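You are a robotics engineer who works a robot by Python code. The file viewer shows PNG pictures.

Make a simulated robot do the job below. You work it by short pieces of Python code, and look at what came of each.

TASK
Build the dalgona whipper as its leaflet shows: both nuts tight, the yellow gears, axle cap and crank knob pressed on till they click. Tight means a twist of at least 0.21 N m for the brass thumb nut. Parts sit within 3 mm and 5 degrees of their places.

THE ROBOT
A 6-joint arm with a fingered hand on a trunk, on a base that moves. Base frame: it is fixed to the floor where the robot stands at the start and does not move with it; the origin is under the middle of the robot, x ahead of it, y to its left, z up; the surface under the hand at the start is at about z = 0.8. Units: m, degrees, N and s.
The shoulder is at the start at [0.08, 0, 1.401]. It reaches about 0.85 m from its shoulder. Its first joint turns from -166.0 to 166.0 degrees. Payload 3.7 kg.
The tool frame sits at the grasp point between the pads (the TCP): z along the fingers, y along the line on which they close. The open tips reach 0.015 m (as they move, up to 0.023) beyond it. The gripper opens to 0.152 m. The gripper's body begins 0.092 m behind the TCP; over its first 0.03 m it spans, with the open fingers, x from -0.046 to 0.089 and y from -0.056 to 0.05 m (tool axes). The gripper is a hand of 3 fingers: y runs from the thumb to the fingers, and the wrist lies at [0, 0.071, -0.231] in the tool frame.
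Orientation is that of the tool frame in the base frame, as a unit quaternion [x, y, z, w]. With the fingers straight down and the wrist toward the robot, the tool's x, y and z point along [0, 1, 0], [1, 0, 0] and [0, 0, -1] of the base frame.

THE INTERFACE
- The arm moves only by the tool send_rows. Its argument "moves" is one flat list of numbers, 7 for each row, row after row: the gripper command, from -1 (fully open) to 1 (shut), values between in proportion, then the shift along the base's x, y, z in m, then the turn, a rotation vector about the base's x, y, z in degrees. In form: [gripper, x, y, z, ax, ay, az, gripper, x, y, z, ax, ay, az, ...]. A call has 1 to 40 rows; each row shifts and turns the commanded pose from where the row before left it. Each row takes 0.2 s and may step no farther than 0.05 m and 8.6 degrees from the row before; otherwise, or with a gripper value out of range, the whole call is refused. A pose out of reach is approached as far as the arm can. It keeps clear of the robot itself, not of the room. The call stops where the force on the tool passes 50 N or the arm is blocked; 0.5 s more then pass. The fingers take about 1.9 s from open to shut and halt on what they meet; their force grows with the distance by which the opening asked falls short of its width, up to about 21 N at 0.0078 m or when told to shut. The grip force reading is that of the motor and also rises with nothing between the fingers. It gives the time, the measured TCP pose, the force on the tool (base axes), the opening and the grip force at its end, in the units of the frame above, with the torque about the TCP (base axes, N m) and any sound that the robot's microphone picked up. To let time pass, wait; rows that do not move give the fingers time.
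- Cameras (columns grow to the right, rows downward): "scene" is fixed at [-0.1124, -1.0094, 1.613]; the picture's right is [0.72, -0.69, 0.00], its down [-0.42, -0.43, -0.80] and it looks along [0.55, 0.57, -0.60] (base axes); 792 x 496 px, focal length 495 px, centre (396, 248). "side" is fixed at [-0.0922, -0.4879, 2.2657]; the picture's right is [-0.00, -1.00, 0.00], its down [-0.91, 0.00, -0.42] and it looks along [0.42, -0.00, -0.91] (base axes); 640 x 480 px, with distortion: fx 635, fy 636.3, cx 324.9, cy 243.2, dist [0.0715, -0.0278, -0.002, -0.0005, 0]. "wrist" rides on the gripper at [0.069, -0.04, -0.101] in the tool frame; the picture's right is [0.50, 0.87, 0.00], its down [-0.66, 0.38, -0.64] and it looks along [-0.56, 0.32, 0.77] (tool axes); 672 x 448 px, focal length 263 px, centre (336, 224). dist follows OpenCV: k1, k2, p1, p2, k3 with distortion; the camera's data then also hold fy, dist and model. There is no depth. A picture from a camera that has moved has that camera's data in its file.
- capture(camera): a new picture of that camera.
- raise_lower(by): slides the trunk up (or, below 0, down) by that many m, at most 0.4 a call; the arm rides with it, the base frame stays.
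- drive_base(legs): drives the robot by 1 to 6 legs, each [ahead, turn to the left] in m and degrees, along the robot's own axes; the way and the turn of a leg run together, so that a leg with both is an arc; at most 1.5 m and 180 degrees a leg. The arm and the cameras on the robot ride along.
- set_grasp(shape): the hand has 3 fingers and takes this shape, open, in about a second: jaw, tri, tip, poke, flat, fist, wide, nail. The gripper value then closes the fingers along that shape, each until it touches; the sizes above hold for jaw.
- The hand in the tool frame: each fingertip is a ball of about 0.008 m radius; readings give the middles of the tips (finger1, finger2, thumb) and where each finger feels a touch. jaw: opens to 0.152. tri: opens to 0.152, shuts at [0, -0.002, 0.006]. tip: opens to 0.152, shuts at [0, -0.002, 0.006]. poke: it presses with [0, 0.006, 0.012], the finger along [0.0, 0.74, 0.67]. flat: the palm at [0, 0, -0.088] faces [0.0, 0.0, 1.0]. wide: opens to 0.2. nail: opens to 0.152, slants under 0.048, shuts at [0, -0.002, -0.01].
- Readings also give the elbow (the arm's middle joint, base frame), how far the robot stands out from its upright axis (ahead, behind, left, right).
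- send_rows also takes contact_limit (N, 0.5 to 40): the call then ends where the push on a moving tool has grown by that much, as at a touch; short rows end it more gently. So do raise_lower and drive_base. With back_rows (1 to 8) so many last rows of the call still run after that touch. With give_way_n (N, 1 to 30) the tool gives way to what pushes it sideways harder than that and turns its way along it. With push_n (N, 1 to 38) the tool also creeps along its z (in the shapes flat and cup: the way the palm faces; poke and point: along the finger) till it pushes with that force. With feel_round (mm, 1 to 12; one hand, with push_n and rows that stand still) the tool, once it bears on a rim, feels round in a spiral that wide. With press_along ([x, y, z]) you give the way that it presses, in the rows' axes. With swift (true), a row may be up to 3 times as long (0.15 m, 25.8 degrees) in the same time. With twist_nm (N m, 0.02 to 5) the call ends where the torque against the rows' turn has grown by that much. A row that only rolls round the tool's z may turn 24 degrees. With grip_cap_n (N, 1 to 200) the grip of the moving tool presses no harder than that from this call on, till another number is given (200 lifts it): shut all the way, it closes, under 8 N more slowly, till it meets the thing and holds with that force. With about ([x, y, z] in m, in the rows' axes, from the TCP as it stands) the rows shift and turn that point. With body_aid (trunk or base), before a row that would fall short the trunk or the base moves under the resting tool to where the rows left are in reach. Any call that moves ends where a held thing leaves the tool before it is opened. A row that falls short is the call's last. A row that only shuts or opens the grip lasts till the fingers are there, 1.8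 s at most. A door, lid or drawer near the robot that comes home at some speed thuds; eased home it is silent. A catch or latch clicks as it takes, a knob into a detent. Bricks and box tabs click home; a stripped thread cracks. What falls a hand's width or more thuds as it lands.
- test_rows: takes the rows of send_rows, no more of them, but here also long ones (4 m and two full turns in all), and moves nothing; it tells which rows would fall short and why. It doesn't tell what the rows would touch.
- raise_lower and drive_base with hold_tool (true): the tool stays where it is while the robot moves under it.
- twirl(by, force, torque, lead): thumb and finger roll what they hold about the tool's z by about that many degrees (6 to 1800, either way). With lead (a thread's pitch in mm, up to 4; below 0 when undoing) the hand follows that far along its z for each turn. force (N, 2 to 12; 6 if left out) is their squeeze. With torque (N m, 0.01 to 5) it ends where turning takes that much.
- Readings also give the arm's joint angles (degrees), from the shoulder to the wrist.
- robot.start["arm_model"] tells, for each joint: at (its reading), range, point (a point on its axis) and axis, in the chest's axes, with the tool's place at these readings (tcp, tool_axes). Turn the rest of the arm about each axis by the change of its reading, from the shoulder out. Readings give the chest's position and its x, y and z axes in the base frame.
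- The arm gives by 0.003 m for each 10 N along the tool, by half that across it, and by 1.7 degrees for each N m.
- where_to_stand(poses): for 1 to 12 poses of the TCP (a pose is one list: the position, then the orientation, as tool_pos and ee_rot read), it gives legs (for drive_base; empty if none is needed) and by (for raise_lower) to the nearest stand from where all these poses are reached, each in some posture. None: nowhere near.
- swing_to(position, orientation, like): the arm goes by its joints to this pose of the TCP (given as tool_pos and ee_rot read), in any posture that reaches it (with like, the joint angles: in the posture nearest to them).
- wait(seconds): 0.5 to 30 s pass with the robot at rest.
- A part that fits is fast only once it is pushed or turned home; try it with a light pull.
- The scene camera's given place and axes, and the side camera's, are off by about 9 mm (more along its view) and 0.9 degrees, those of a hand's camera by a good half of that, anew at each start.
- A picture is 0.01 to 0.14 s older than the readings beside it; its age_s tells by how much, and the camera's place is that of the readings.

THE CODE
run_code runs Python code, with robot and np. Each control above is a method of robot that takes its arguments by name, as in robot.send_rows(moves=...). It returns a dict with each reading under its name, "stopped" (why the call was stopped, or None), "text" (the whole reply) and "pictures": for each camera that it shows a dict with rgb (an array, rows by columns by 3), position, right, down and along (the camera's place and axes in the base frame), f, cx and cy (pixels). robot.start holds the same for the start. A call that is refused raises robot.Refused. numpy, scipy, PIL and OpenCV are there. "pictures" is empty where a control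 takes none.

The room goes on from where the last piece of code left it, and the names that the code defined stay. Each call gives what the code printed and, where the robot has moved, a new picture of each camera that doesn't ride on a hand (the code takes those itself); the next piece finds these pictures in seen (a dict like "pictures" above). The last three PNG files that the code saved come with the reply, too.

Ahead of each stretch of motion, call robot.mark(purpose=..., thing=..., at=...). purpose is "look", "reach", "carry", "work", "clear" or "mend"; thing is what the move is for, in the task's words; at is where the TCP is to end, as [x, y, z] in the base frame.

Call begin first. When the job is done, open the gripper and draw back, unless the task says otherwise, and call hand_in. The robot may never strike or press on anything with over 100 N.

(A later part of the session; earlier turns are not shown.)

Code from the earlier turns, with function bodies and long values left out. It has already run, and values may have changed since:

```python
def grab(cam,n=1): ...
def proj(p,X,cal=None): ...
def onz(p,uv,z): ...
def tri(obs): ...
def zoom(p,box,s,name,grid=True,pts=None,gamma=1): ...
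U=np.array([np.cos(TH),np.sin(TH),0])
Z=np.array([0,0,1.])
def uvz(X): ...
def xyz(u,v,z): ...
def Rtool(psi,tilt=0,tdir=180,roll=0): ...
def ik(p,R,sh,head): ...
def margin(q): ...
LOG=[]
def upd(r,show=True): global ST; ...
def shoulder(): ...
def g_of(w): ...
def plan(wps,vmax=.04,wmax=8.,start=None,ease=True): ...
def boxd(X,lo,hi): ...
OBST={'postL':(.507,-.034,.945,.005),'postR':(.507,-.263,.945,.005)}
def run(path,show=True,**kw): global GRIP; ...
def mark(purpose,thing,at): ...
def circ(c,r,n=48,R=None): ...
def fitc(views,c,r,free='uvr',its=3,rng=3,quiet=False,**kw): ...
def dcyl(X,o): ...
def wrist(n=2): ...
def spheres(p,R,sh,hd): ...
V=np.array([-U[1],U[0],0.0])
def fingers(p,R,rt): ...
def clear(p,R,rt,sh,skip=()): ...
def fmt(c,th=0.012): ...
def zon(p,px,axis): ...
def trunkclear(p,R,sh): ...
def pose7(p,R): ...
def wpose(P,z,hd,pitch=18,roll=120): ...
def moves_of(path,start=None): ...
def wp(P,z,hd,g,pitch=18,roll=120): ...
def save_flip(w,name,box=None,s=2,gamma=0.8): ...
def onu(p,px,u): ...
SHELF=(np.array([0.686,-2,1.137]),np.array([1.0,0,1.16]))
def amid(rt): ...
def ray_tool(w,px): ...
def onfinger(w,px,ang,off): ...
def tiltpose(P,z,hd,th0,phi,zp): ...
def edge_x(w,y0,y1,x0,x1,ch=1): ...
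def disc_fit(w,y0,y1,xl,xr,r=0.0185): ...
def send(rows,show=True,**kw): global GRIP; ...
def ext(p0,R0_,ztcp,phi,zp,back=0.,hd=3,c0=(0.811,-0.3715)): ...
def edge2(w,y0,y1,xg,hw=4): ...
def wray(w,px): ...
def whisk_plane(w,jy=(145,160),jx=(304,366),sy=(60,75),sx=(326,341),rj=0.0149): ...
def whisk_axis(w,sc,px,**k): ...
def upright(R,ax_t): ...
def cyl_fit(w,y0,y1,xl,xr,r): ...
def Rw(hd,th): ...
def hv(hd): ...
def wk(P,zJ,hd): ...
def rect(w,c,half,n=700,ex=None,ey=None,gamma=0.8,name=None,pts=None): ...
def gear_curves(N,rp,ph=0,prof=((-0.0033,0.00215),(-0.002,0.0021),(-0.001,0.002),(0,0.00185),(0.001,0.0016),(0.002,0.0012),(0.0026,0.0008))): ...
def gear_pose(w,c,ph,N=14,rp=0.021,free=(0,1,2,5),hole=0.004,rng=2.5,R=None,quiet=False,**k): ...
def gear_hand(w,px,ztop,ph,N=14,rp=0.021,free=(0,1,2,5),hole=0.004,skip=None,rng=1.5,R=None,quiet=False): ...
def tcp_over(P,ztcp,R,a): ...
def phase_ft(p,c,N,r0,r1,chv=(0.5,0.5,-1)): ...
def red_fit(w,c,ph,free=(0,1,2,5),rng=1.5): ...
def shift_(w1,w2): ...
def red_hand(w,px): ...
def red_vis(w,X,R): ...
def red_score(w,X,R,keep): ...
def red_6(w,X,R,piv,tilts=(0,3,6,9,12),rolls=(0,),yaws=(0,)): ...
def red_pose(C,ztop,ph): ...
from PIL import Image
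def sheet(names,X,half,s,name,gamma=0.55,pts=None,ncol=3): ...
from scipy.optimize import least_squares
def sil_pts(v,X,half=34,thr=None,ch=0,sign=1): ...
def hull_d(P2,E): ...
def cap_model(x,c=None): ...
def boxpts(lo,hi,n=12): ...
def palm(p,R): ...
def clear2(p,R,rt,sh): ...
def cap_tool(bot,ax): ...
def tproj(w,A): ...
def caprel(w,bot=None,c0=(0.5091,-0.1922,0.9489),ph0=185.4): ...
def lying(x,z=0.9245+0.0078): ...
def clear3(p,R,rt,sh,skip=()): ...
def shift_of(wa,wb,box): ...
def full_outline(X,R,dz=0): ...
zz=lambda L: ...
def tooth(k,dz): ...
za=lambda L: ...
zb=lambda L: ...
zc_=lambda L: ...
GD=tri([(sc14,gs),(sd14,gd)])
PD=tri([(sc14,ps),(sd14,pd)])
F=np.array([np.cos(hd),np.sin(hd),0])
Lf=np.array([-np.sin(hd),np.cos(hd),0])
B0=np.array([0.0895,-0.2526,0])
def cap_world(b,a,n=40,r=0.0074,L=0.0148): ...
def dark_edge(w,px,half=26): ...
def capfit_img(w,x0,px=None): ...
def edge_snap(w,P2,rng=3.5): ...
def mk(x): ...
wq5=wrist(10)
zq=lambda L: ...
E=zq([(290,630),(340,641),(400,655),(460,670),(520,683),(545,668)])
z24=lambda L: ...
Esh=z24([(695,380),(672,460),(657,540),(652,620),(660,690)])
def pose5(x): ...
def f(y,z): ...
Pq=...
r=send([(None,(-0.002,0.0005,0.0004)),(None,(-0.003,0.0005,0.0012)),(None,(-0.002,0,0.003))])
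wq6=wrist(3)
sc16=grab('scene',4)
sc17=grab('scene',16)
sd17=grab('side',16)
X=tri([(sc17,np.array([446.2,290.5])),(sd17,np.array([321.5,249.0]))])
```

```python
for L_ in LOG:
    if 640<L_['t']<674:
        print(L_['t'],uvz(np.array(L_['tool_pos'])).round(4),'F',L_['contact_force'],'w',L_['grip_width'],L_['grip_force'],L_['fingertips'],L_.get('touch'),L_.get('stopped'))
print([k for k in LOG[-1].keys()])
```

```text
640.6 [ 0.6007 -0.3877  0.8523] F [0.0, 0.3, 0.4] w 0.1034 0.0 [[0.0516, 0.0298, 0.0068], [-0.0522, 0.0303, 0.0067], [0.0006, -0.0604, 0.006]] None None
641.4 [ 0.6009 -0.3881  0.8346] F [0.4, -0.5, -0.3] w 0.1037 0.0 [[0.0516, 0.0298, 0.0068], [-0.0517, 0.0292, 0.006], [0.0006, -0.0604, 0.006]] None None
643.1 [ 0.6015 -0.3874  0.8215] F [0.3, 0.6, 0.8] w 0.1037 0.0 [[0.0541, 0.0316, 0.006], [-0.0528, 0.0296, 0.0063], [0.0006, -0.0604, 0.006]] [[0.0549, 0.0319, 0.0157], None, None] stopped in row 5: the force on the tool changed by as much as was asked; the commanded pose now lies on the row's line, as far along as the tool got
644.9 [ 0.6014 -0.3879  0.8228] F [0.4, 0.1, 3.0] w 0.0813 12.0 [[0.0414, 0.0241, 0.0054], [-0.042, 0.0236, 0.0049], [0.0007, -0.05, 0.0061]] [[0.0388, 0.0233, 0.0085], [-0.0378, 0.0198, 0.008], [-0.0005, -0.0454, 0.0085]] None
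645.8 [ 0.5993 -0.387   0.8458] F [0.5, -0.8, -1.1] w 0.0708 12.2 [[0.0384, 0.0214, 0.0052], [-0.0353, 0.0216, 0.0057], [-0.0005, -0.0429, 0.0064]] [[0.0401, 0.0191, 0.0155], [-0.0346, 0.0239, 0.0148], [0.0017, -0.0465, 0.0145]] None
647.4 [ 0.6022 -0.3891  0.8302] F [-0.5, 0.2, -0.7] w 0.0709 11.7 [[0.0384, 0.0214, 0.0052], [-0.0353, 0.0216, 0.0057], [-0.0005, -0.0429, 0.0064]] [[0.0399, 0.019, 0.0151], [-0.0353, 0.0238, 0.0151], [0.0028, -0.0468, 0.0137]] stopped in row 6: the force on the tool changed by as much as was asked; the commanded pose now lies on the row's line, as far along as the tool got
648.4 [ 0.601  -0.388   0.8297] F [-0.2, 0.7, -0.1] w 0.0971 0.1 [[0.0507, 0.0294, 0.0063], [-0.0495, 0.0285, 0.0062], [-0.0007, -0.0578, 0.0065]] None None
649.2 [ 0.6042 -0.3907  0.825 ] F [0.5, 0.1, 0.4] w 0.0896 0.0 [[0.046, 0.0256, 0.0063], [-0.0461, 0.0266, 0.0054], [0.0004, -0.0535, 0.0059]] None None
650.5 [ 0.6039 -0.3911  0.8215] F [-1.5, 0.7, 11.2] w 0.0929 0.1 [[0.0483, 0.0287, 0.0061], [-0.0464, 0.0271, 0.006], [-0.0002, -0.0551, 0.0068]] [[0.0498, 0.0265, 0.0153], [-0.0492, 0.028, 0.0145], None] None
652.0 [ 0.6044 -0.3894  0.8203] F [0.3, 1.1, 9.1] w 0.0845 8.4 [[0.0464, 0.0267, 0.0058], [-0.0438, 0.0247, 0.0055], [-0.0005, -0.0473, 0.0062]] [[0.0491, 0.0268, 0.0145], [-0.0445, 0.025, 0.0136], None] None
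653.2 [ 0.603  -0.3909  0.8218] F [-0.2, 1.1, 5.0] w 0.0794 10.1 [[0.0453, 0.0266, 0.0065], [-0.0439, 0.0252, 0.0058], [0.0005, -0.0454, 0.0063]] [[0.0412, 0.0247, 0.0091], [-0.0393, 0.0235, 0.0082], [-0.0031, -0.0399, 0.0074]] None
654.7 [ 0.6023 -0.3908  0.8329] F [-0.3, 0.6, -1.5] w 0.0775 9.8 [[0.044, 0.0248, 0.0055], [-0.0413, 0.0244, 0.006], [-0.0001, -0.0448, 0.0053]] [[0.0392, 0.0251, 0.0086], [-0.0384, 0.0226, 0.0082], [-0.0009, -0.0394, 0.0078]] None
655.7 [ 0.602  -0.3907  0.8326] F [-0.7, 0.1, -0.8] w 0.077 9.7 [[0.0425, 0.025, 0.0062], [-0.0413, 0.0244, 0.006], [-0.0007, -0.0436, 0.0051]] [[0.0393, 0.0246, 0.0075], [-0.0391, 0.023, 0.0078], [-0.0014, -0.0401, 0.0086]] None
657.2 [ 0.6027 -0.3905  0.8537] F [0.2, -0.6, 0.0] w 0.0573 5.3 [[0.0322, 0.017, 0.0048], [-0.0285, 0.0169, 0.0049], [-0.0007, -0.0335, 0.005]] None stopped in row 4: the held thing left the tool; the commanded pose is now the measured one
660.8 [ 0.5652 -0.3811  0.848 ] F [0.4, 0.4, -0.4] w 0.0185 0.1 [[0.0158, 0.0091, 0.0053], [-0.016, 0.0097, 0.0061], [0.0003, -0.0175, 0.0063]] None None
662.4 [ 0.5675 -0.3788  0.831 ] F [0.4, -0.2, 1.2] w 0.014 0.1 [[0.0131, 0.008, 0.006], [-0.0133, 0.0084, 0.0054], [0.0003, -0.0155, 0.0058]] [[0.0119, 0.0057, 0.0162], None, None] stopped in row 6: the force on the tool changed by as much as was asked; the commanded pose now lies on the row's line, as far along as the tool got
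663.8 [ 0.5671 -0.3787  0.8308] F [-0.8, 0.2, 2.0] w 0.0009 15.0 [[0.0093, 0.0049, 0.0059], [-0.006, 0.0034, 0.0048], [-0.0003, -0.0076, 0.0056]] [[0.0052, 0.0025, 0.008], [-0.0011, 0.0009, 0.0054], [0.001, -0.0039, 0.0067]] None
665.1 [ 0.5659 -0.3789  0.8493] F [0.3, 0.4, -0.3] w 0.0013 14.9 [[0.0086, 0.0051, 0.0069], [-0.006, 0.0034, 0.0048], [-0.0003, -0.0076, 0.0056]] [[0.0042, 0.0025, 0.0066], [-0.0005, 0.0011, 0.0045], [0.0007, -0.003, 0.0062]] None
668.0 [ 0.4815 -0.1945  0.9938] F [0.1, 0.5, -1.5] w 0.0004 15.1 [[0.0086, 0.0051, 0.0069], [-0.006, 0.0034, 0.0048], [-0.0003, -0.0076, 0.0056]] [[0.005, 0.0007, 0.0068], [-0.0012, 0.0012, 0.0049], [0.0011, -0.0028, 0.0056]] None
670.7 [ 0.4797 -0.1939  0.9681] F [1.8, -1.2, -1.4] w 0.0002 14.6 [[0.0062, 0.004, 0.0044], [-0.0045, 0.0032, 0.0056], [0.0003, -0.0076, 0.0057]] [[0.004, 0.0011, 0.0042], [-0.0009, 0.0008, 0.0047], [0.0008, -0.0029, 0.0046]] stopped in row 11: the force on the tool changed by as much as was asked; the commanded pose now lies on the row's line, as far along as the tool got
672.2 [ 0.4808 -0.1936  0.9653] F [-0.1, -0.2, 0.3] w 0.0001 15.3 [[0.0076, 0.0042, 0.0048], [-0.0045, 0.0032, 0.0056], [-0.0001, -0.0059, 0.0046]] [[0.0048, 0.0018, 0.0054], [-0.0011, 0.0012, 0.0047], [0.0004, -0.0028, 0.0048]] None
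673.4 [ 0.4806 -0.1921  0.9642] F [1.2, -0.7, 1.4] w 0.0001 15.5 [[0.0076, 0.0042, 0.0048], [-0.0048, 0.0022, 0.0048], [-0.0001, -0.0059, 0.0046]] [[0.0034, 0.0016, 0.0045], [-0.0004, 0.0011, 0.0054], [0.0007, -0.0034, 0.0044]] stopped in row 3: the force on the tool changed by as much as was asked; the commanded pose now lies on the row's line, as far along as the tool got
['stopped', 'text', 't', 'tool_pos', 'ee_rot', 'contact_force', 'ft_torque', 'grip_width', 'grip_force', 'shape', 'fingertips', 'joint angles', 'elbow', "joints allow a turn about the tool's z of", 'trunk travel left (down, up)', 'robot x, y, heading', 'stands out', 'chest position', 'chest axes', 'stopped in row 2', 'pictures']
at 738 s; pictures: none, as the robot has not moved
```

```python
sh=shoulder()[0]; PDu=uvz(PD); GDu=uvz(GD); print(PDu,GDu,uvz(sh), np.degrees(np.arctan2(*(PDu-GDu)[[1,0]])))
for psi in (-145,-130,-120,-110,-100,-90):
    for ch in (1.04,1.07,1.09):
        shx=sh.copy(); shx[2]=ch; s_=ik(xyz(PDu[0],PDu[1],0.273),Rtool(psi),shx,-70.5)
        if s_:
            e=s_[1]-B0; print(psi,ch,[q.round(0).tolist() for q in s_[0]],'elbow robot',round(e@F,3),round(e@Lf,3),round(e[2],3))
```

```text
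[ 0.2637 -0.2539  0.2655] [ 0.2614 -0.2256  0.2566] [ 0.2236 -0.2663  1.4731] -85.3738021091445
-145 1.04 [[72.0, -26.0, 0.0, 69.0, 15.0, -81.0, 16.0], [72.0, -26.0, 0.0, 69.0, -165.0, 81.0, -164.0]] elbow robot 0.043 0.114 0.719
-145 1.07 [[72.0, -21.0, 0.0, 56.0, 15.0, -73.0, 13.0], [72.0, -21.0, 0.0, 56.0, -165.0, 73.0, -167.0]] elbow robot 0.053 0.084 0.738
-145 1.09 [[72.0, -15.0, 0.0, 43.0, 16.0, -66.0, 11.0], [72.0, -15.0, 0.0, 43.0, -164.0, 66.0, -169.0]] elbow robot 0.062 0.054 0.752
-130 1.04 [[47.0, -25.0, 0.0, 69.0, 21.0, -80.0, 22.0], [47.0, -25.0, 0.0, 69.0, -159.0, 80.0, -158.0]] elbow robot 0.002 0.084 0.716
-130 1.07 [[47.0, -20.0, 0.0, 55.0, 21.0, -72.0, 19.0], [47.0, -20.0, 0.0, 55.0, -159.0, 72.0, -161.0]] elbow robot 0.024 0.06 0.737
-130 1.09 [[47.0, -14.0, 0.0, 43.0, 23.0, -65.0, 16.0], [47.0, -14.0, 0.0, 43.0, -157.0, 65.0, -164.0]] elbow robot 0.045 0.037 0.751
-120 1.04 [[34.0, -24.0, 0.0, 69.0, 22.0, -80.0, 24.0], [34.0, -24.0, 0.0, 69.0, -158.0, 80.0, -156.0]] elbow robot -0.01 0.062 0.715
-120 1.07 [[34.0, -19.0, 0.0, 55.0, 23.0, -72.0, 21.0], [34.0, -19.0, 0.0, 55.0, -157.0, 72.0, -159.0]] elbow robot 0.016 0.044 0.736
-120 1.09 [[34.0, -14.0, 0.0, 42.0, 24.0, -65.0, 18.0], [34.0, -14.0, 0.0, 42.0, -156.0, 65.0, -162.0]] elbow robot 0.042 0.026 0.75
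-110 1.04 [[24.0, -24.0, 0.0, 69.0, 23.0, -80.0, 25.0], [24.0, -24.0, 0.0, 69.0, -157.0, 80.0, -155.0]] elbow robot -0.016 0.042 0.713
-110 1.07 [[24.0, -18.0, 0.0, 55.0, 24.0, -72.0, 22.0], [24.0, -18.0, 0.0, 55.0, -156.0, 72.0, -158.0]] elbow robot 0.014 0.029 0.734
-110 1.09 [[24.0, -13.0, 0.0, 42.0, 25.0, -65.0, 19.0], [24.0, -13.0, 0.0, 42.0, -155.0, 65.0, -161.0]] elbow robot 0.043 0.016 0.749
-100 1.04 [[14.0, -23.0, 0.0, 68.0, 22.0, -81.0, 25.0], [14.0, -23.0, 0.0, 68.0, -158.0, 81.0, -155.0]] elbow robot -0.016 0.024 0.712
-100 1.07 [[14.0, -17.0, 0.0, 54.0, 23.0, -73.0, 22.0], [14.0, -17.0, 0.0, 54.0, -157.0, 73.0, -158.0]] elbow robot 0.015 0.016 0.733
-100 1.09 [[14.0, -12.0, 0.0, 41.0, 24.0, -66.0, 18.0], [14.0, -12.0, 0.0, 41.0, -156.0, 66.0, -162.0]] elbow robot 0.046 0.009 0.749
-90 1.04 [[5.0, -22.0, 0.0, 68.0, 22.0, -82.0, 24.0], [5.0, -22.0, 0.0, 68.0, -158.0, 82.0, -156.0]] elbow robot -0.014 0.009 0.71
-90 1.07 [[5.0, -16.0, 0.0, 54.0, 22.0, -74.0, 21.0], [5.0, -16.0, 0.0, 54.0, -158.0, 74.0, -159.0]] elbow robot 0.019 0.006 0.732
-90 1.09 [[5.0, -11.0, 0.0, 41.0, 23.0, -66.0, 18.0], [5.0, -11.0, 0.0, 41.0, -157.0, 66.0, -162.0]] elbow robot 0.051 0.003 0.748
at 738 s; pictures: none, as the robot has not moved
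```

```python
gD=g_of(0.013)
def check2(path,sh,held=None,verbose=True):
    qs=[]
    for p,R,g in path:
        s_,S=spheres(p,R,sh,-70.5)
        if s_ is None: print('unreach',uvz(p)); continue
        S2=S+fingers(p,R,0.015)+([(p+R@np.array(a),b) for a,b in held] if held else [])
        Xw=np.array([a for a,b in S2]); X=uvz(Xw); rr=np.array([b for a,b in S2])
        dt=(boxd(X,np.array([0.405,-2,0.0]),np.array([1,0.04,0.807]))-rr).min()
        Xr=np.c_[(Xw-B0)@F,(Xw-B0)@Lf,Xw[:,2]]
        dk=(boxd(Xr,np.array([-0.27,-0.125,0.2]),np.array([-0.058,0.125,1.3]))-rr).min()
        do=min(((dcyl(X,o) if len(o)==4 else boxd(X,np.array(o[0]),np.array(o[1])))-rr).min() for k,o in OBST.items())
        q=s_[0]; qs.append(q)
        if verbose: print(uvz(p).round(3),q.round(0),'table %.3f trunk %.3f obst %.3f shelf %.3f margin %.0f'%(dt,dk,do,(boxd(X,*SHELF)-rr).min(),margin(q)))
    print('max dq',np.abs(np.diff(np.array(qs),axis=0)).max(0).round(0))
wpsD=[((0.520,-0.224,0.962),Rtool(106),gD),((0.518,-0.262,0.985),Rtool(102),gD),((0.47,-0.41,0.975),Rtool(68),gD),((0.36,-0.52,0.94),Rtool(30),gD),((0.285,-0.52,0.85),Rtool(-5),gD),((0.27,-0.42,0.73),Rtool(-50),gD),((0.265,-0.31,0.678),Rtool(-90),gD),((PDu[0],PDu[1],0.668),Rtool(-115),gD)]
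pathD=plan(wpsD,vmax=0.045,wmax=8.2)
check2(pathD,sh); print(len(pathD)); print(robot.test_rows(moves=moves_of(pathD))['text'][:700])
```

```text
[ 0.52  -0.223  0.96 ] [ -72.    1.    0.  109.  -43. -109.  -99.] table 0.138 trunk 0.094 obst 0.013 shelf 0.126 margin 6
[ 0.519 -0.258  0.985] [ -66.    1.    0.  115.  -44. -111. -105.] table 0.163 trunk 0.096 obst 0.029 shelf 0.121 margin 4
[ 0.512 -0.295  0.984] [ -58.    0.    0.  116.  -44. -112. -105.] table 0.162 trunk 0.097 obst 0.033 shelf 0.127 margin 3
[ 0.503 -0.332  0.982] [ -51.   -0.    0.  116.  -44. -112. -104.] table 0.160 trunk 0.098 obst 0.052 shelf 0.136 margin 3
[ 0.491 -0.368  0.98 ] [ -44.   -1.    0.  116.  -44. -112. -104.] table 0.158 trunk 0.099 obst 0.082 shelf 0.149 margin 3
[ 0.477 -0.399  0.976] [ -37.   -1.    0.  115.  -44. -112. -102.] table 0.154 trunk 0.100 obst 0.108 shelf 0.155 margin 3
[ 0.458 -0.426  0.973] [ -30.   -1.    0.  114.  -44. -112. -101.] table 0.151 trunk 0.101 obst 0.130 shelf 0.163 margin 3
[ 0.436 -0.455  0.967] [ -23.   -1.    0.  113.  -43. -112.  -99.] table 0.145 trunk 0.101 obst 0.135 shelf 0.176 margin 3
[ 0.411 -0.482  0.96 ] [ -15.   -1.    0.  112.  -43. -111.  -98.] table 0.138 trunk 0.102 obst 0.148 shelf 0.192 margin 4
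[ 0.386 -0.504  0.952] [  -8.   -1.    0.  109.  -42. -110.  -96.] table 0.130 trunk 0.103 obst 0.166 shelf 0.209 margin 5
[ 0.364 -0.518  0.942] [  -3.   -0.    0.  107.  -42. -110.  -92.] table 0.123 trunk 0.104 obst 0.183 shelf 0.225 margin 5
[ 0.343 -0.525  0.929] [   1.   -0.    0.  104.  -41. -110.  -87.] table 0.117 trunk 0.104 obst 0.198 shelf 0.241 margin 5
[ 0.322 -0.528  0.909] [   6.   -1.    0.  100.  -40. -109.  -82.] table 0.112 trunk 0.103 obst 0.213 shelf 0.259 margin 6
[ 0.302 -0.528  0.887] [   9.   -1.    0.   96.  -39. -108.  -75.] table 0.110 trunk 0.102 obst 0.219 shelf 0.277 margin 7
[ 0.289 -0.524  0.863] [  12.   -1.    0.   90.  -36. -107.  -68.] table 0.111 trunk 0.103 obst 0.218 shelf 0.292 margin 8
[ 0.284 -0.516  0.842] [  13.   -0.    0.   85.  -34. -107.  -59.] table 0.102 trunk 0.104 obst 0.212 shelf 0.301 margin 8
[ 0.281 -0.504  0.819] [  14.   -0.    0.   80.  -30. -106.  -50.] table 0.091 trunk 0.105 obst 0.207 shelf 0.311 margin 9
[ 0.278 -0.487  0.796] [  14.   -0.    0.   74.  -26. -105.  -40.] table 0.079 trunk 0.104 obst 0.205 shelf 0.324 margin 10
[ 0.275 -0.467  0.773] [  15.   -0.    0.   69.  -21. -103.  -31.] table 0.072 trunk 0.103 obst 0.205 shelf 0.338 margin 12
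[ 0.273 -0.446  0.752] [  15.   -1.    0.   64.  -16. -100.  -23.] table 0.071 trunk 0.102 obst 0.197 shelf 0.354 margin 15
[ 0.271 -0.426  0.734] [ 16.  -1.   0.  60. -12. -97. -16.] table 0.072 trunk 0.101 obst 0.187 shelf 0.369 margin 18
[ 0.269 -0.406  0.72 ] [ 17.  -2.   0.  57.  -7. -94.  -9.] table 0.072 trunk 0.098 obst 0.179 shelf 0.381 margin 21
[ 0.267 -0.384  0.708] [ 17.  -3.   0.  54.  -2. -91.  -3.] table 0.074 trunk 0.095 obst 0.167 shelf 0.391 margin 24
[ 0.266 -0.361  0.696] [ 18.  -5.   0.  52.   2. -87.   3.] table 0.064 trunk 0.090 obst 0.155 shelf 0.399 margin 27
[ 0.266 -0.338  0.687] [ 19.  -7.   0.  51.   7. -84.   7.] table 0.055 trunk 0.083 obst 0.145 shelf 0.407 margin 26
[ 0.265 -0.317  0.68 ] [ 20.  -9.   0.  50.  11. -80.  12.] table 0.048 trunk 0.072 obst 0.138 shelf 0.413 margin 25
[ 0.265 -0.297  0.675] [ 21. -11.   0.  50.  16. -77.  15.] table 0.043 trunk 0.060 obst 0.132 shelf 0.419 margin 25
[ 0.264 -0.279  0.671] [ 23. -13.   0.  50.  19. -74.  18.] table 0.039 trunk 0.049 obst 0.129 shelf 0.423 margin 25
[ 0.264 -0.262  0.669] [ 27. -15.   0.  50.  23. -71.  20.] table 0.037 trunk 0.038 obst 0.127 shelf 0.425 margin 25
[ 0.264 -0.254  0.668] [ 29. -16.   0.  50.  24. -70.  20.] table 0.036 trunk 0.032 obst 0.127 shelf 0.425 margin 25
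max dq [7. 2. 0. 6. 5. 4. 9.]
30
every row is in reach
fingertips at the last pose, as now bent (base frame): [[0.16, -0.345, 0.662], [0.143, -0.326, 0.662], [0.168, -0.32, 0.662]]
at 741 s; pictures: scene, side
```

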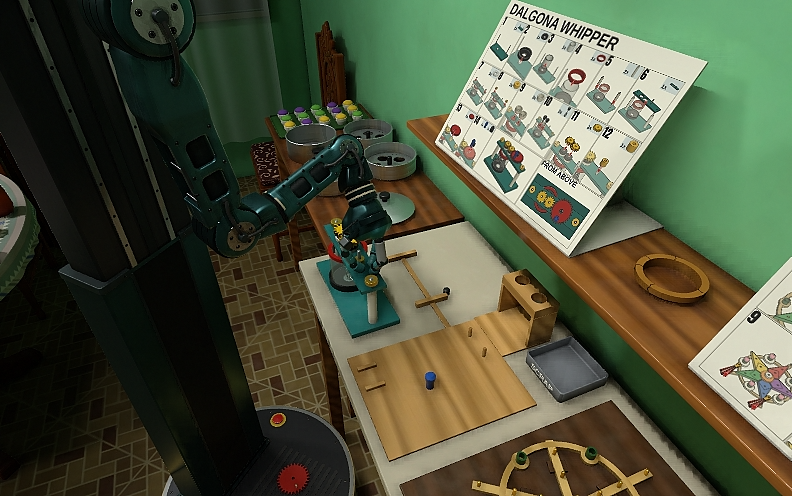

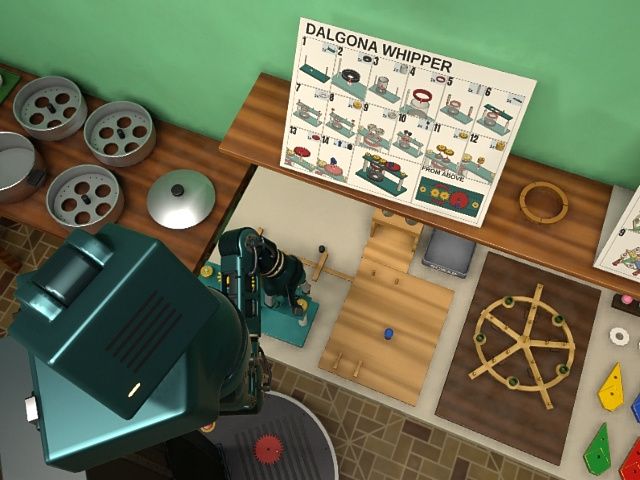

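```python
w_=wrist(2); print(uvz(w_['tool'][0]))
mark('mend','red gear',(PDu[0],PDu[1],0.273))
wpsD=[((0.520,-0.223,0.962),Rtool(108),gD),((0.518,-0.262,0.985),Rtool(107),gD),((0.47,-0.41,0.975),Rtool(74),gD),((0.36,-0.52,0.94),Rtool(35),gD),((0.285,-0.52,0.85),Rtool(-3),gD),((0.27,-0.42,0.73),Rtool(-50),gD),((0.265,-0.31,0.672),Rtool(-90),gD),((PDu[0],PDu[1],0.660),Rtool(-115),gD)]
pathD=plan(wpsD,vmax=0.045,wmax=8.2)
check2(pathD,sh,verbose=False); t_=robot.test_rows(moves=moves_of(pathD))['text']; print(t_[:60])
assert t_.startswith('every row')
r=run(pathD)
wd2=wrist(4)
Image.fromarray((255*(wd2['rgb']/255.)**0.7).astype(np.uint8)).resize((1344,896),Image.LANCZOS).save('w.png')
```

```text
[ 0.5206 -0.2205  0.9389]
max dq [8. 2. 0. 6. 5. 4. 9.]
every row is in reach
fingertips at the last pose, as now be
t 750.3 stop None | uvz [ 0.2626 -0.2538  0.6588] psi -114.8 zaxis [-0.004  0.002 -1.   ] F [ 0.5  1.2 -0.1] T [0.019 0.007 0.01 ] w 0.0143 gf 0.1 q [29.3, -13.7, 0.0, 43.8, 23.9, -66.5, 18.7] ch 1.473
    fingertips: [[0.0134, 0.0072, 0.006], [-0.013, 0.0062, 0.0062], [0.0005, -0.0148, 0.0058]]
    joints allow a turn about the tool's z of: [40.0, -260.0]
at 750 s; pictures: scene, side, w.png
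```

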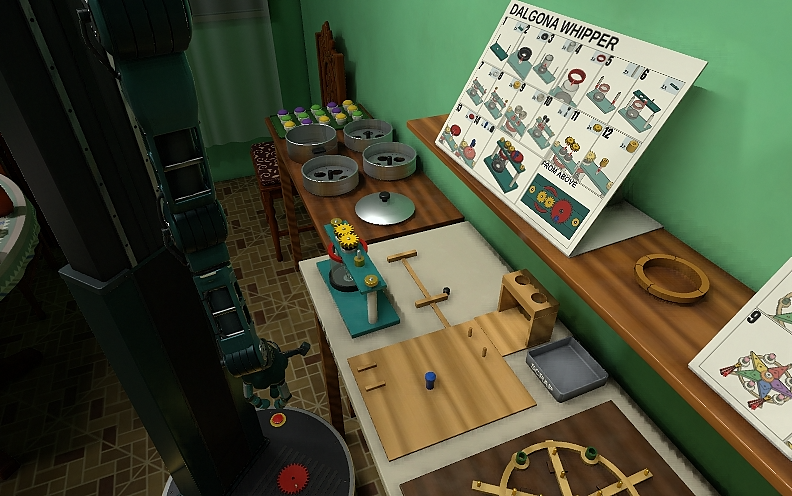

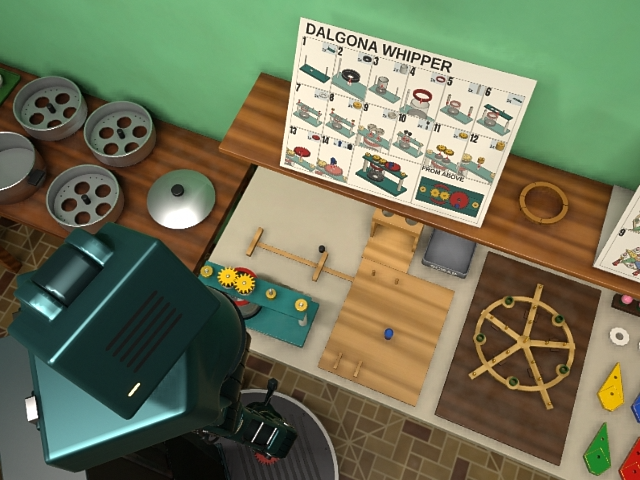

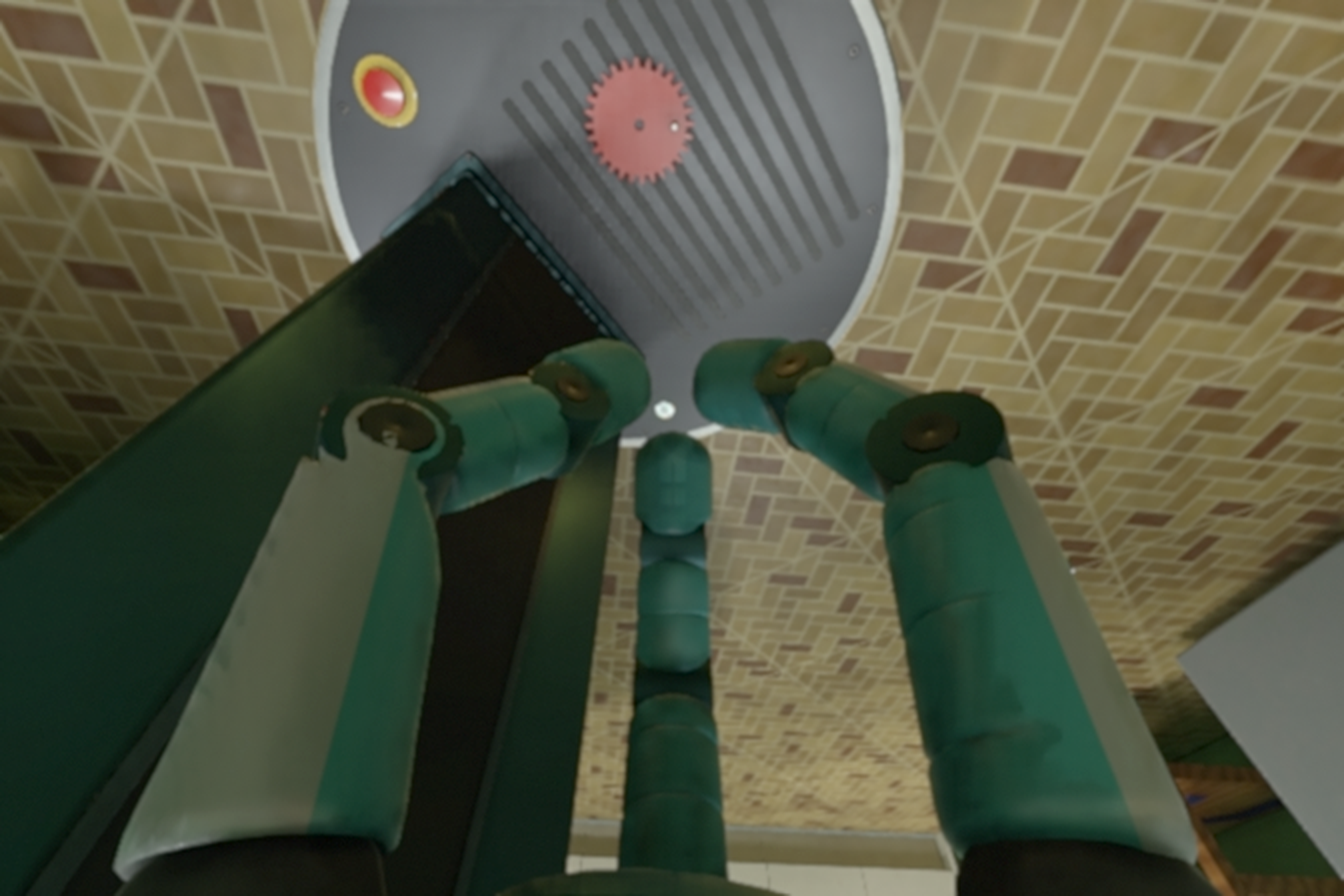

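```python
c0=uvz(onz(wd2,np.array([639/2-.5,125/2-.5]),0.2566)); p0_=uvz(onz(wd2,np.array([674/2-.5,127/2-.5]),0.2706)); print(c0,p0_)
print(fitc(wd2,tuple(c0),0.042,free='uvz',rng=3))
r=robot.raise_lower(by=-0.345); upd(r,True)
wd3=wrist(8)
Image.fromarray((255*(wd3['rgb']/255.)**0.8).astype(np.uint8)).resize((1344,896),Image.LANCZOS).save('w.png')
```

```text
[ 0.2639 -0.2243  0.2566] [ 0.2671 -0.2529  0.2706]
fit [ 0.2601 -0.2217  0.2454  0.042 ] n [49] med res 0.43
[ 0.2601 -0.2216  0.2454  0.042 ]
t 754.9 stop None | uvz [ 0.2616 -0.2553  0.3149] psi -114.7 zaxis [-0.002  0.002 -1.   ] F [ 0.2 -0.8 -0.2] T [-0.037 -0.014 -0.02 ] w 0.0143 gf 0.1 q [29.5, -13.9, 0.0, 44.3, 23.7, -66.8, 18.7] ch 1.129
    fingertips: [[0.0134, 0.0072, 0.006], [-0.013, 0.0062, 0.0062], [0.0005, -0.0148, 0.0058]]
at 755 s; pictures: scene, side, w.png
```

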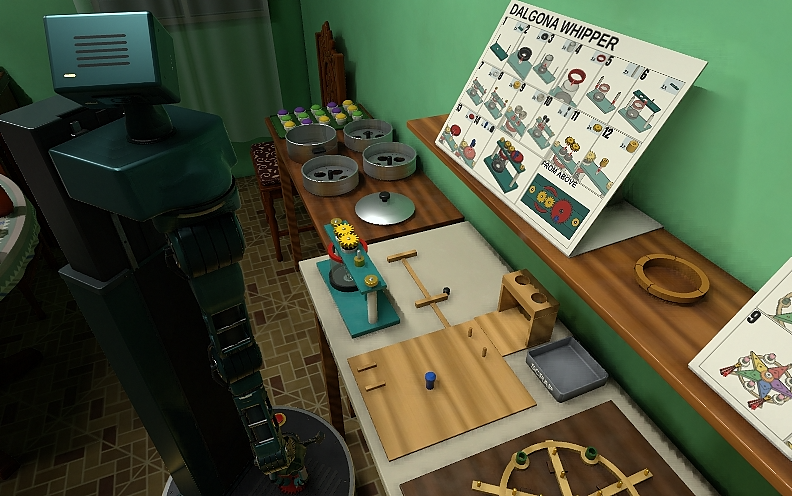

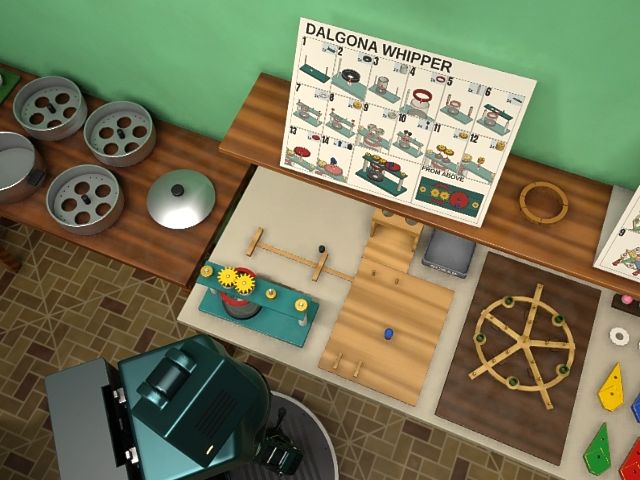

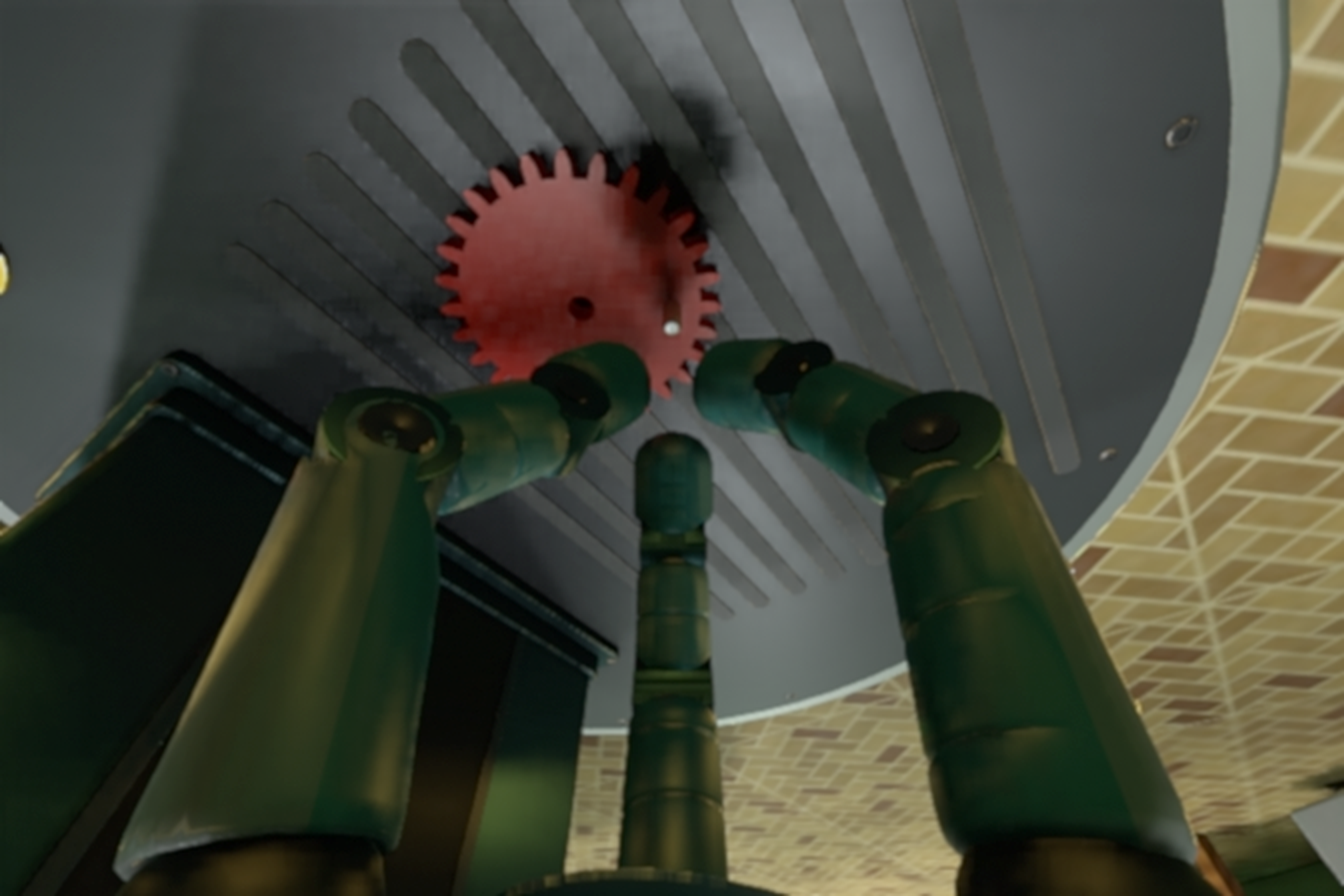

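```python
Xb=tri([(wd2,np.array([639/2-.5,125/2-.5])),(wd3,np.array([581/2-.5,308/2-.5]))]); Xp=tri([(wd2,np.array([674/2-.5,127/2-.5])),(wd3,np.array([671.5/2-.5,328/2-.5]))])
print(uvz(Xb),uvz(Xp)); cb=uvz(Xb); ph0=np.degrees(np.arctan2(*(uvz(Xp)-cb)[[1,0]]))%360; print(ph0)
for z in (cb[2]-0.003,cb[2],cb[2]+0.003):
    cc=uvz(onz(wd3,np.array([581/2-.5,308/2-.5]),z))
    c,ph,R_,P=red_fit(wd3,tuple(cc),ph0); print(c,ph)
c,ph,R_,P=red_fit(wd3,tuple(c),ph,free=(0,1,2,3,4,5)); print(c,ph,uvz(R_[:,2]))
pinD=c[:2]+0.030*np.array([np.cos(np.radians(ph)),np.sin(np.radians(ph))]); print('pin',pinD,'seen top',uvz(onz(wd3,np.array([671.5/2-.5,328/2-.5]),c[2]+0.014)),'tool',uvz(wd3['tool'][0]))
zoom(wd3,(210,65,370,205),7,'a.png',gamma=0.6,pts=np.vstack([proj(wd3,P),proj(wd3,circ((*pinD,c[2]+0.014),0.0032,16))]))
cD,phD=c,ph
```

```text
[ 0.2637 -0.2245  0.2557] [ 0.2673 -0.2533  0.2714]
277.0094017899802
track n [409] / 411 med 0.20 d [  1.2  -1.1   3.6   0.    0.  -21.6]
[ 0.2637 -0.2249  0.2563] 275.7721783240042
track n [424] / 426 med 0.20 d [  0.   -0.2   0.6   0.    0.  -21.7]
[ 0.2637 -0.225   0.2563] 275.76639863467835
track n [409] / 411 med 0.20 d [ -1.2   0.7  -2.4   0.    0.  -21.6]
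[ 0.2637 -0.225   0.2563] 275.7739076622679
track n [409] / 411 med 0.20 d [-0.   0.  -0.1  4.5 -1.4 -1.5]
[ 0.2637 -0.2249  0.2562] 275.68968223972036 [ 0.0003 -0.0047  1.    ]
pin [ 0.2667 -0.2548] seen top [ 0.2667 -0.2537  0.2702] tool [ 0.2625 -0.2548  0.3149]
at 755 s; pictures: a.png
```

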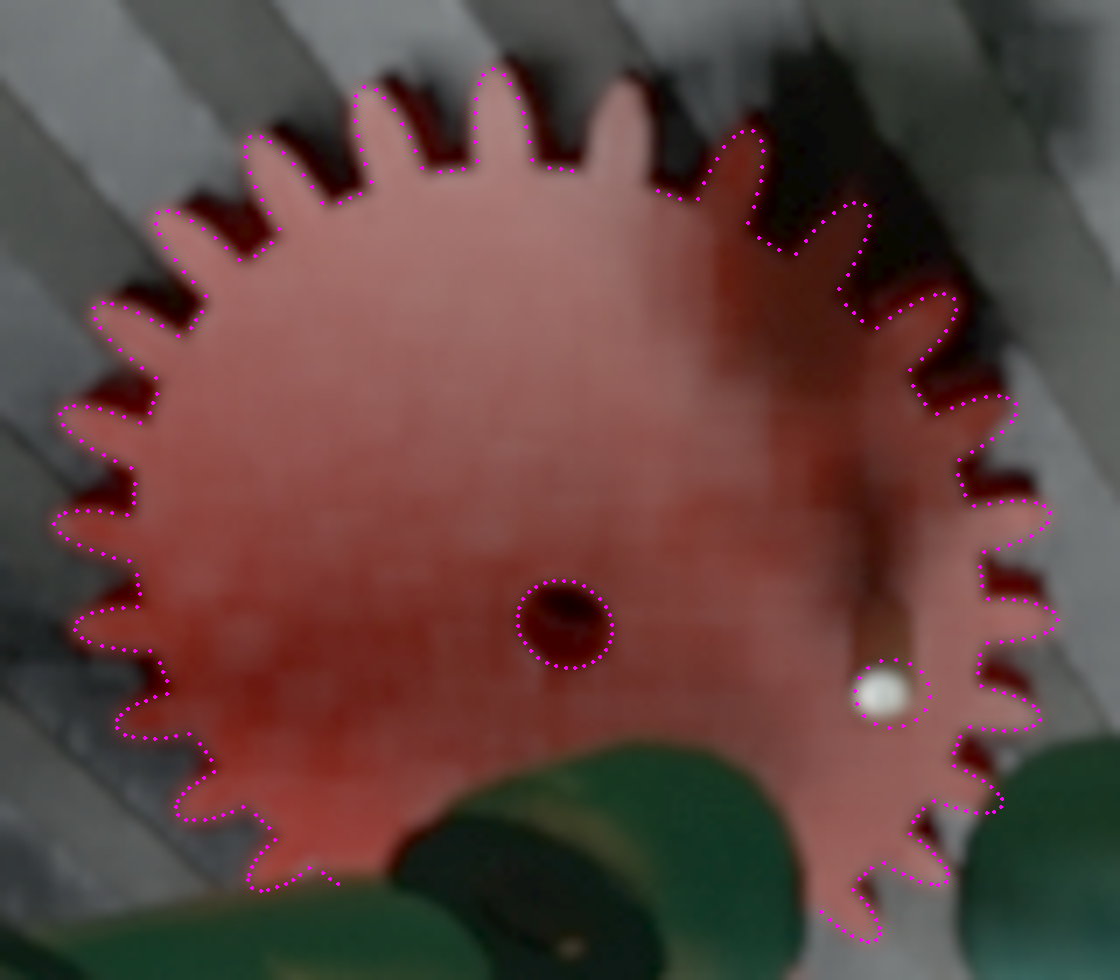

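```python
r=send([(gD,(0.0021,0.0005,-0.001)),(gD,(0.0021,0.0005,-0.001))],show=False)
r=robot.raise_lower(by=-0.030); upd(r,True)
wd4=wrist(8)
def pinrel(w,c0,ph0,rp=0.029):
    c,ph,R_,P=red_fit(w,tuple(c0),ph0); pin=c[:2]+rp*np.array([np.cos(np.radians(ph)),np.sin(np.radians(ph))]); t_=uvz(w['tool'][0]+w['tool'][1]@np.array([0,0,0.006]))
    print('gear',c,round(ph,1),'pin - fingers mm',((pin-t_[:2])*1000).round(1),'TCP over face',round((uvz(w['tool'][0])[2]-c[2])*1000,1)); return c,ph,pin
c,ph,pin=pinrel(wd4,cD,phD)
zoom(wd4,(280,140,390,250),8,'a.png',gamma=0.6,pts=np.vstack([proj(wd4,circ((*pin,c[2]+0.014),0.003,16)),proj(wd4,circ((*pin,c[2]),0.003,16))]))
```

```text
t 756.6 stop None | uvz [ 0.2648 -0.2535  0.2838] psi -114.7 zaxis [-0.002  0.002 -1.   ] F [ 0.2 -0.6  0.2] T [-0.001  0.032  0.   ] w 0.0143 gf 0.0 q [25.8, -13.4, 0.0, 43.0, 26.3, -65.3, 20.1] ch 1.100
    fingertips: [[0.0134, 0.0072, 0.006], [-0.013, 0.0062, 0.0062], [0.0005, -0.0148, 0.0058]]
track n [305] / 348 med 0.20 d [-0.5  0.2  0.5  0.   0.   0.5]
gear [ 0.2631 -0.2249  0.2567] 275.7 pin - fingers mm [ 0.8 -0.2] TCP over face 27.2
at 757 s; pictures: scene, side, a.png
```

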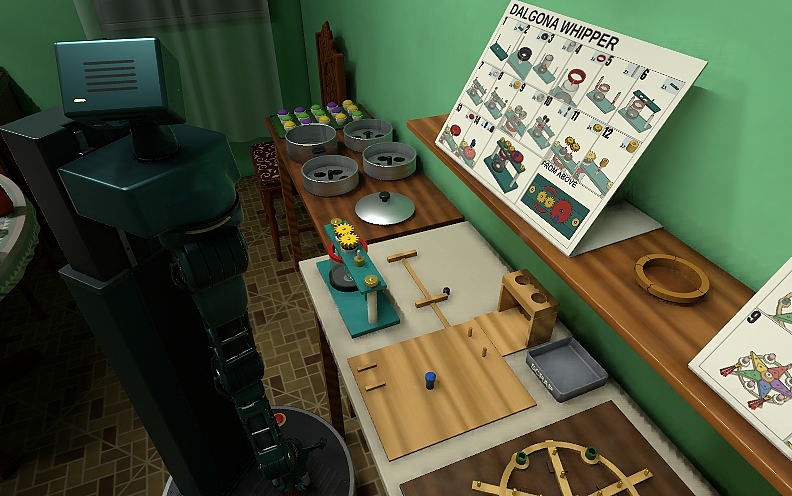

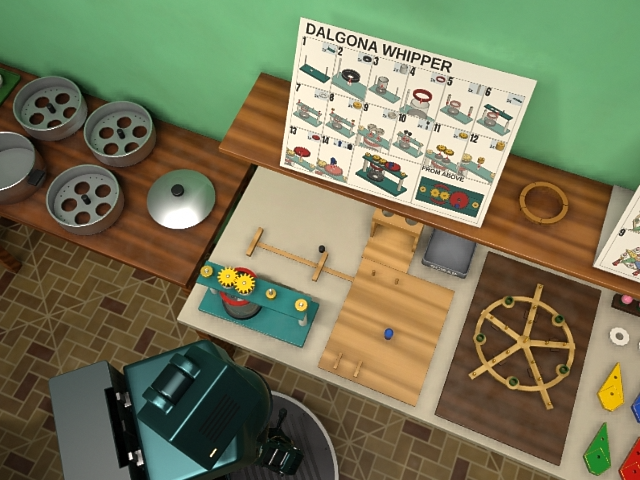

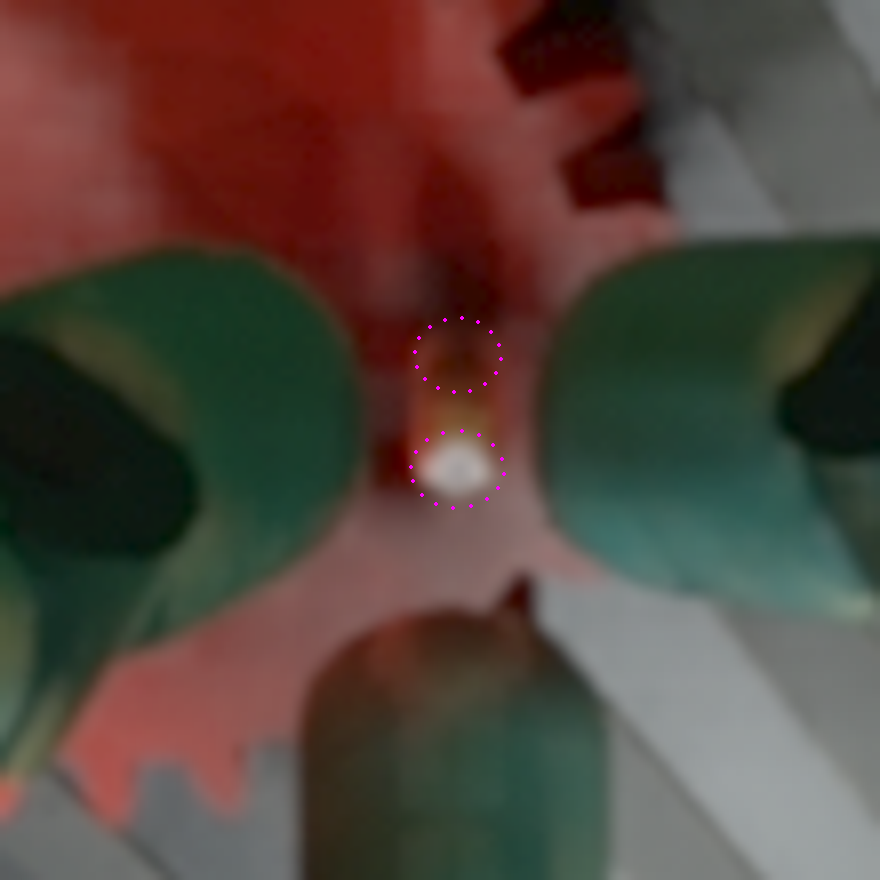

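```python
rows=[(gD,(0.0008,-0.0002,-0.003)),(gD,(0,0,-0.003)),(gD,(0,0,-0.0025)),(gD,(0,0,-0.002))]
flat=[x for g,d in rows for x in (g,*map(float,xyz(*d)),0,0,0)]
t_=robot.test_rows(moves=flat)['text']; print(t_[:300]); assert t_.startswith('every row')
r=send(rows,contact_limit=2)
wd5=wrist(8); c,ph,pin=pinrel(wd5,cD,phD)
zoom(wd5,(280,140,390,250),8,'a.png',gamma=0.6,pts=np.vstack([proj(wd5,circ((*pin,c[2]+0.014),0.003,16)),proj(wd5,circ((*pin,c[2]),0.003,16))]))
```

```text
every row is in reach
fingertips at the last pose, as now bent (base frame): [[0.165, -0.345, 0.267], [0.147, -0.326, 0.267], [0.172, -0.32, 0.267]]
t 757.8 stop None | uvz [ 0.2656 -0.2552  0.2723] psi -114.7 zaxis [-0.002  0.    -1.   ] F [ 0.4  0.3 -0.5] T [-0.025 -0.02   0.   ] w 0.0143 gf 0.0 q [24.8, -9.1, 0.0, 33.2, 28.3, -60.2, 17.6] ch 1.100
    fingertips: [[0.0134, 0.0072, 0.006], [-0.013, 0.0062, 0.0062], [0.0005, -0.0148, 0.0058]]
    joints allow a turn about the tool's z of: [40.0, -270.0]
track n [315] / 336 med 0.20 d [ 0.1  0.2  0.4  0.   0.  -0.6]
gear [ 0.2638 -0.2247  0.2566] 275.7 pin - fingers mm [-0.8  1.7] TCP over face 16.1
at 758 s; pictures: scene, side, a.png
```

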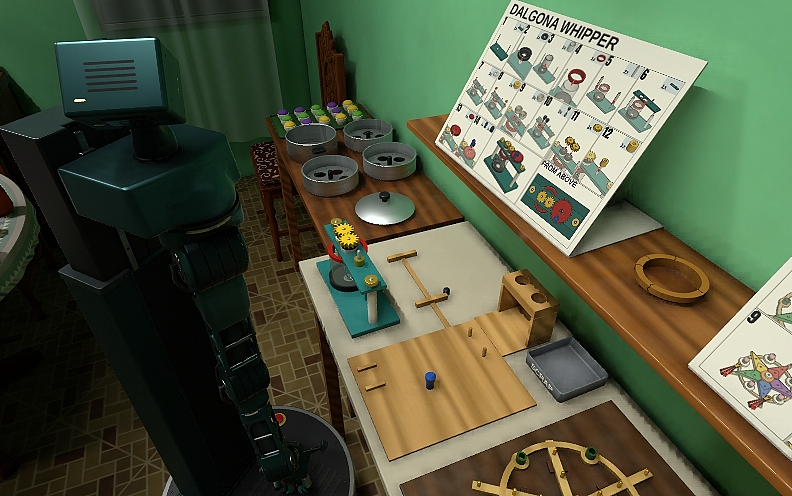

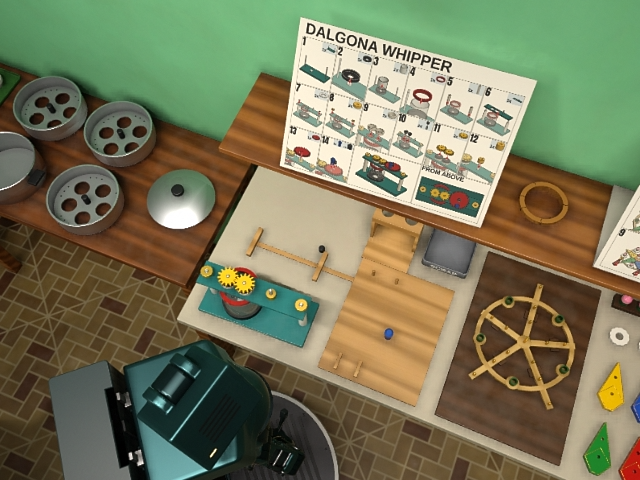

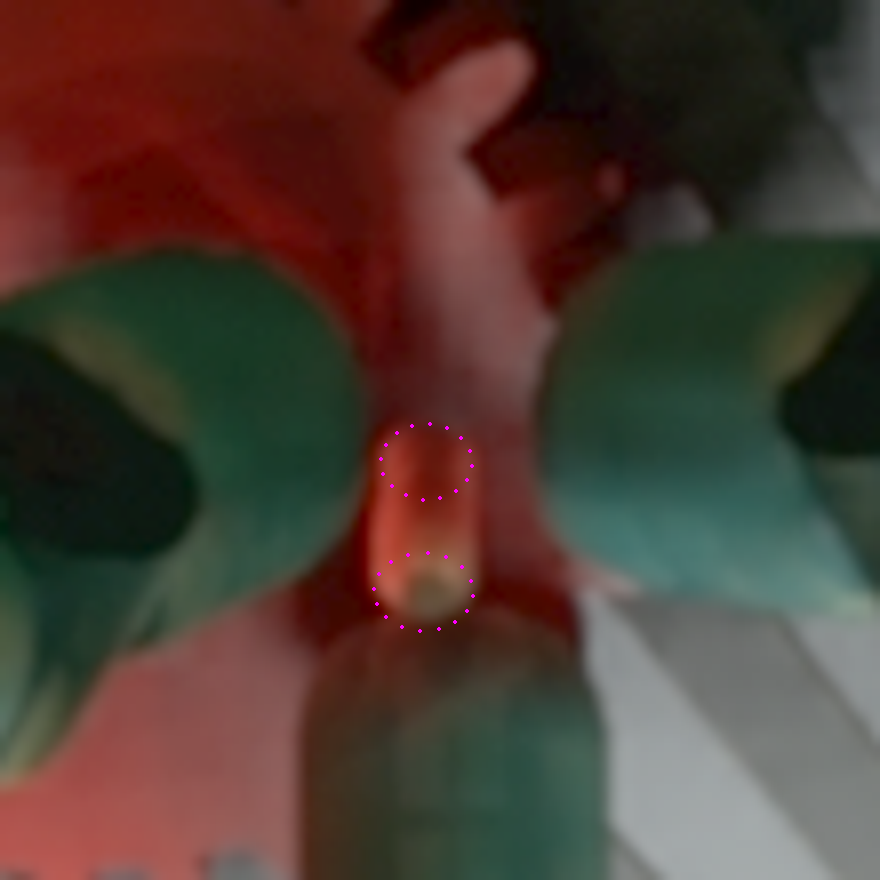

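```python
r=send([(gD,(-0.0008,0.0017,0))])
wd6=wrist(6); c,ph,pin=pinrel(wd6,cD,phD)
t_=uvz(wd6['tool'][0]+wd6['tool'][1]@np.array([0,0,0.006]))
if np.linalg.norm(pin-t_[:2])<0.0011 and r.get('touch') is None:
    r=send([(1,(0,0,0)),(1,(0,0,0)),(1,(0,0,0))],grip_cap_n=15)
    wd7=wrist(4); pinrel(wd7,cD,phD)
    zoom(wd7,(200,80,400,280),5,'a.png',gamma=0.6)
```

```text
t 758.3 stop None | uvz [ 0.2658 -0.2513  0.2734] psi -114.7 zaxis [-0.002  0.002 -1.   ] F [-0.5 -0.1 -0.3] T [-0.016  0.015  0.01 ] w 0.0143 gf 0.0 q [25.2, -9.5, 0.0, 33.4, 28.1, -60.2, 17.5] ch 1.100
    fingertips: [[0.0134, 0.0072, 0.006], [-0.013, 0.0062, 0.0062], [0.0005, -0.0148, 0.0058]]
    joints allow a turn about the tool's z of: [30.0, -270.0]
track n [299] / 330 med 0.20 d [-0.   0.8  0.8  0.   0.   1.1]
gear [ 0.2634 -0.2242  0.257 ] 275.8 pin - fingers mm [ 0.3 -1.3] TCP over face 16.2
at 758 s; pictures: scene, side
```

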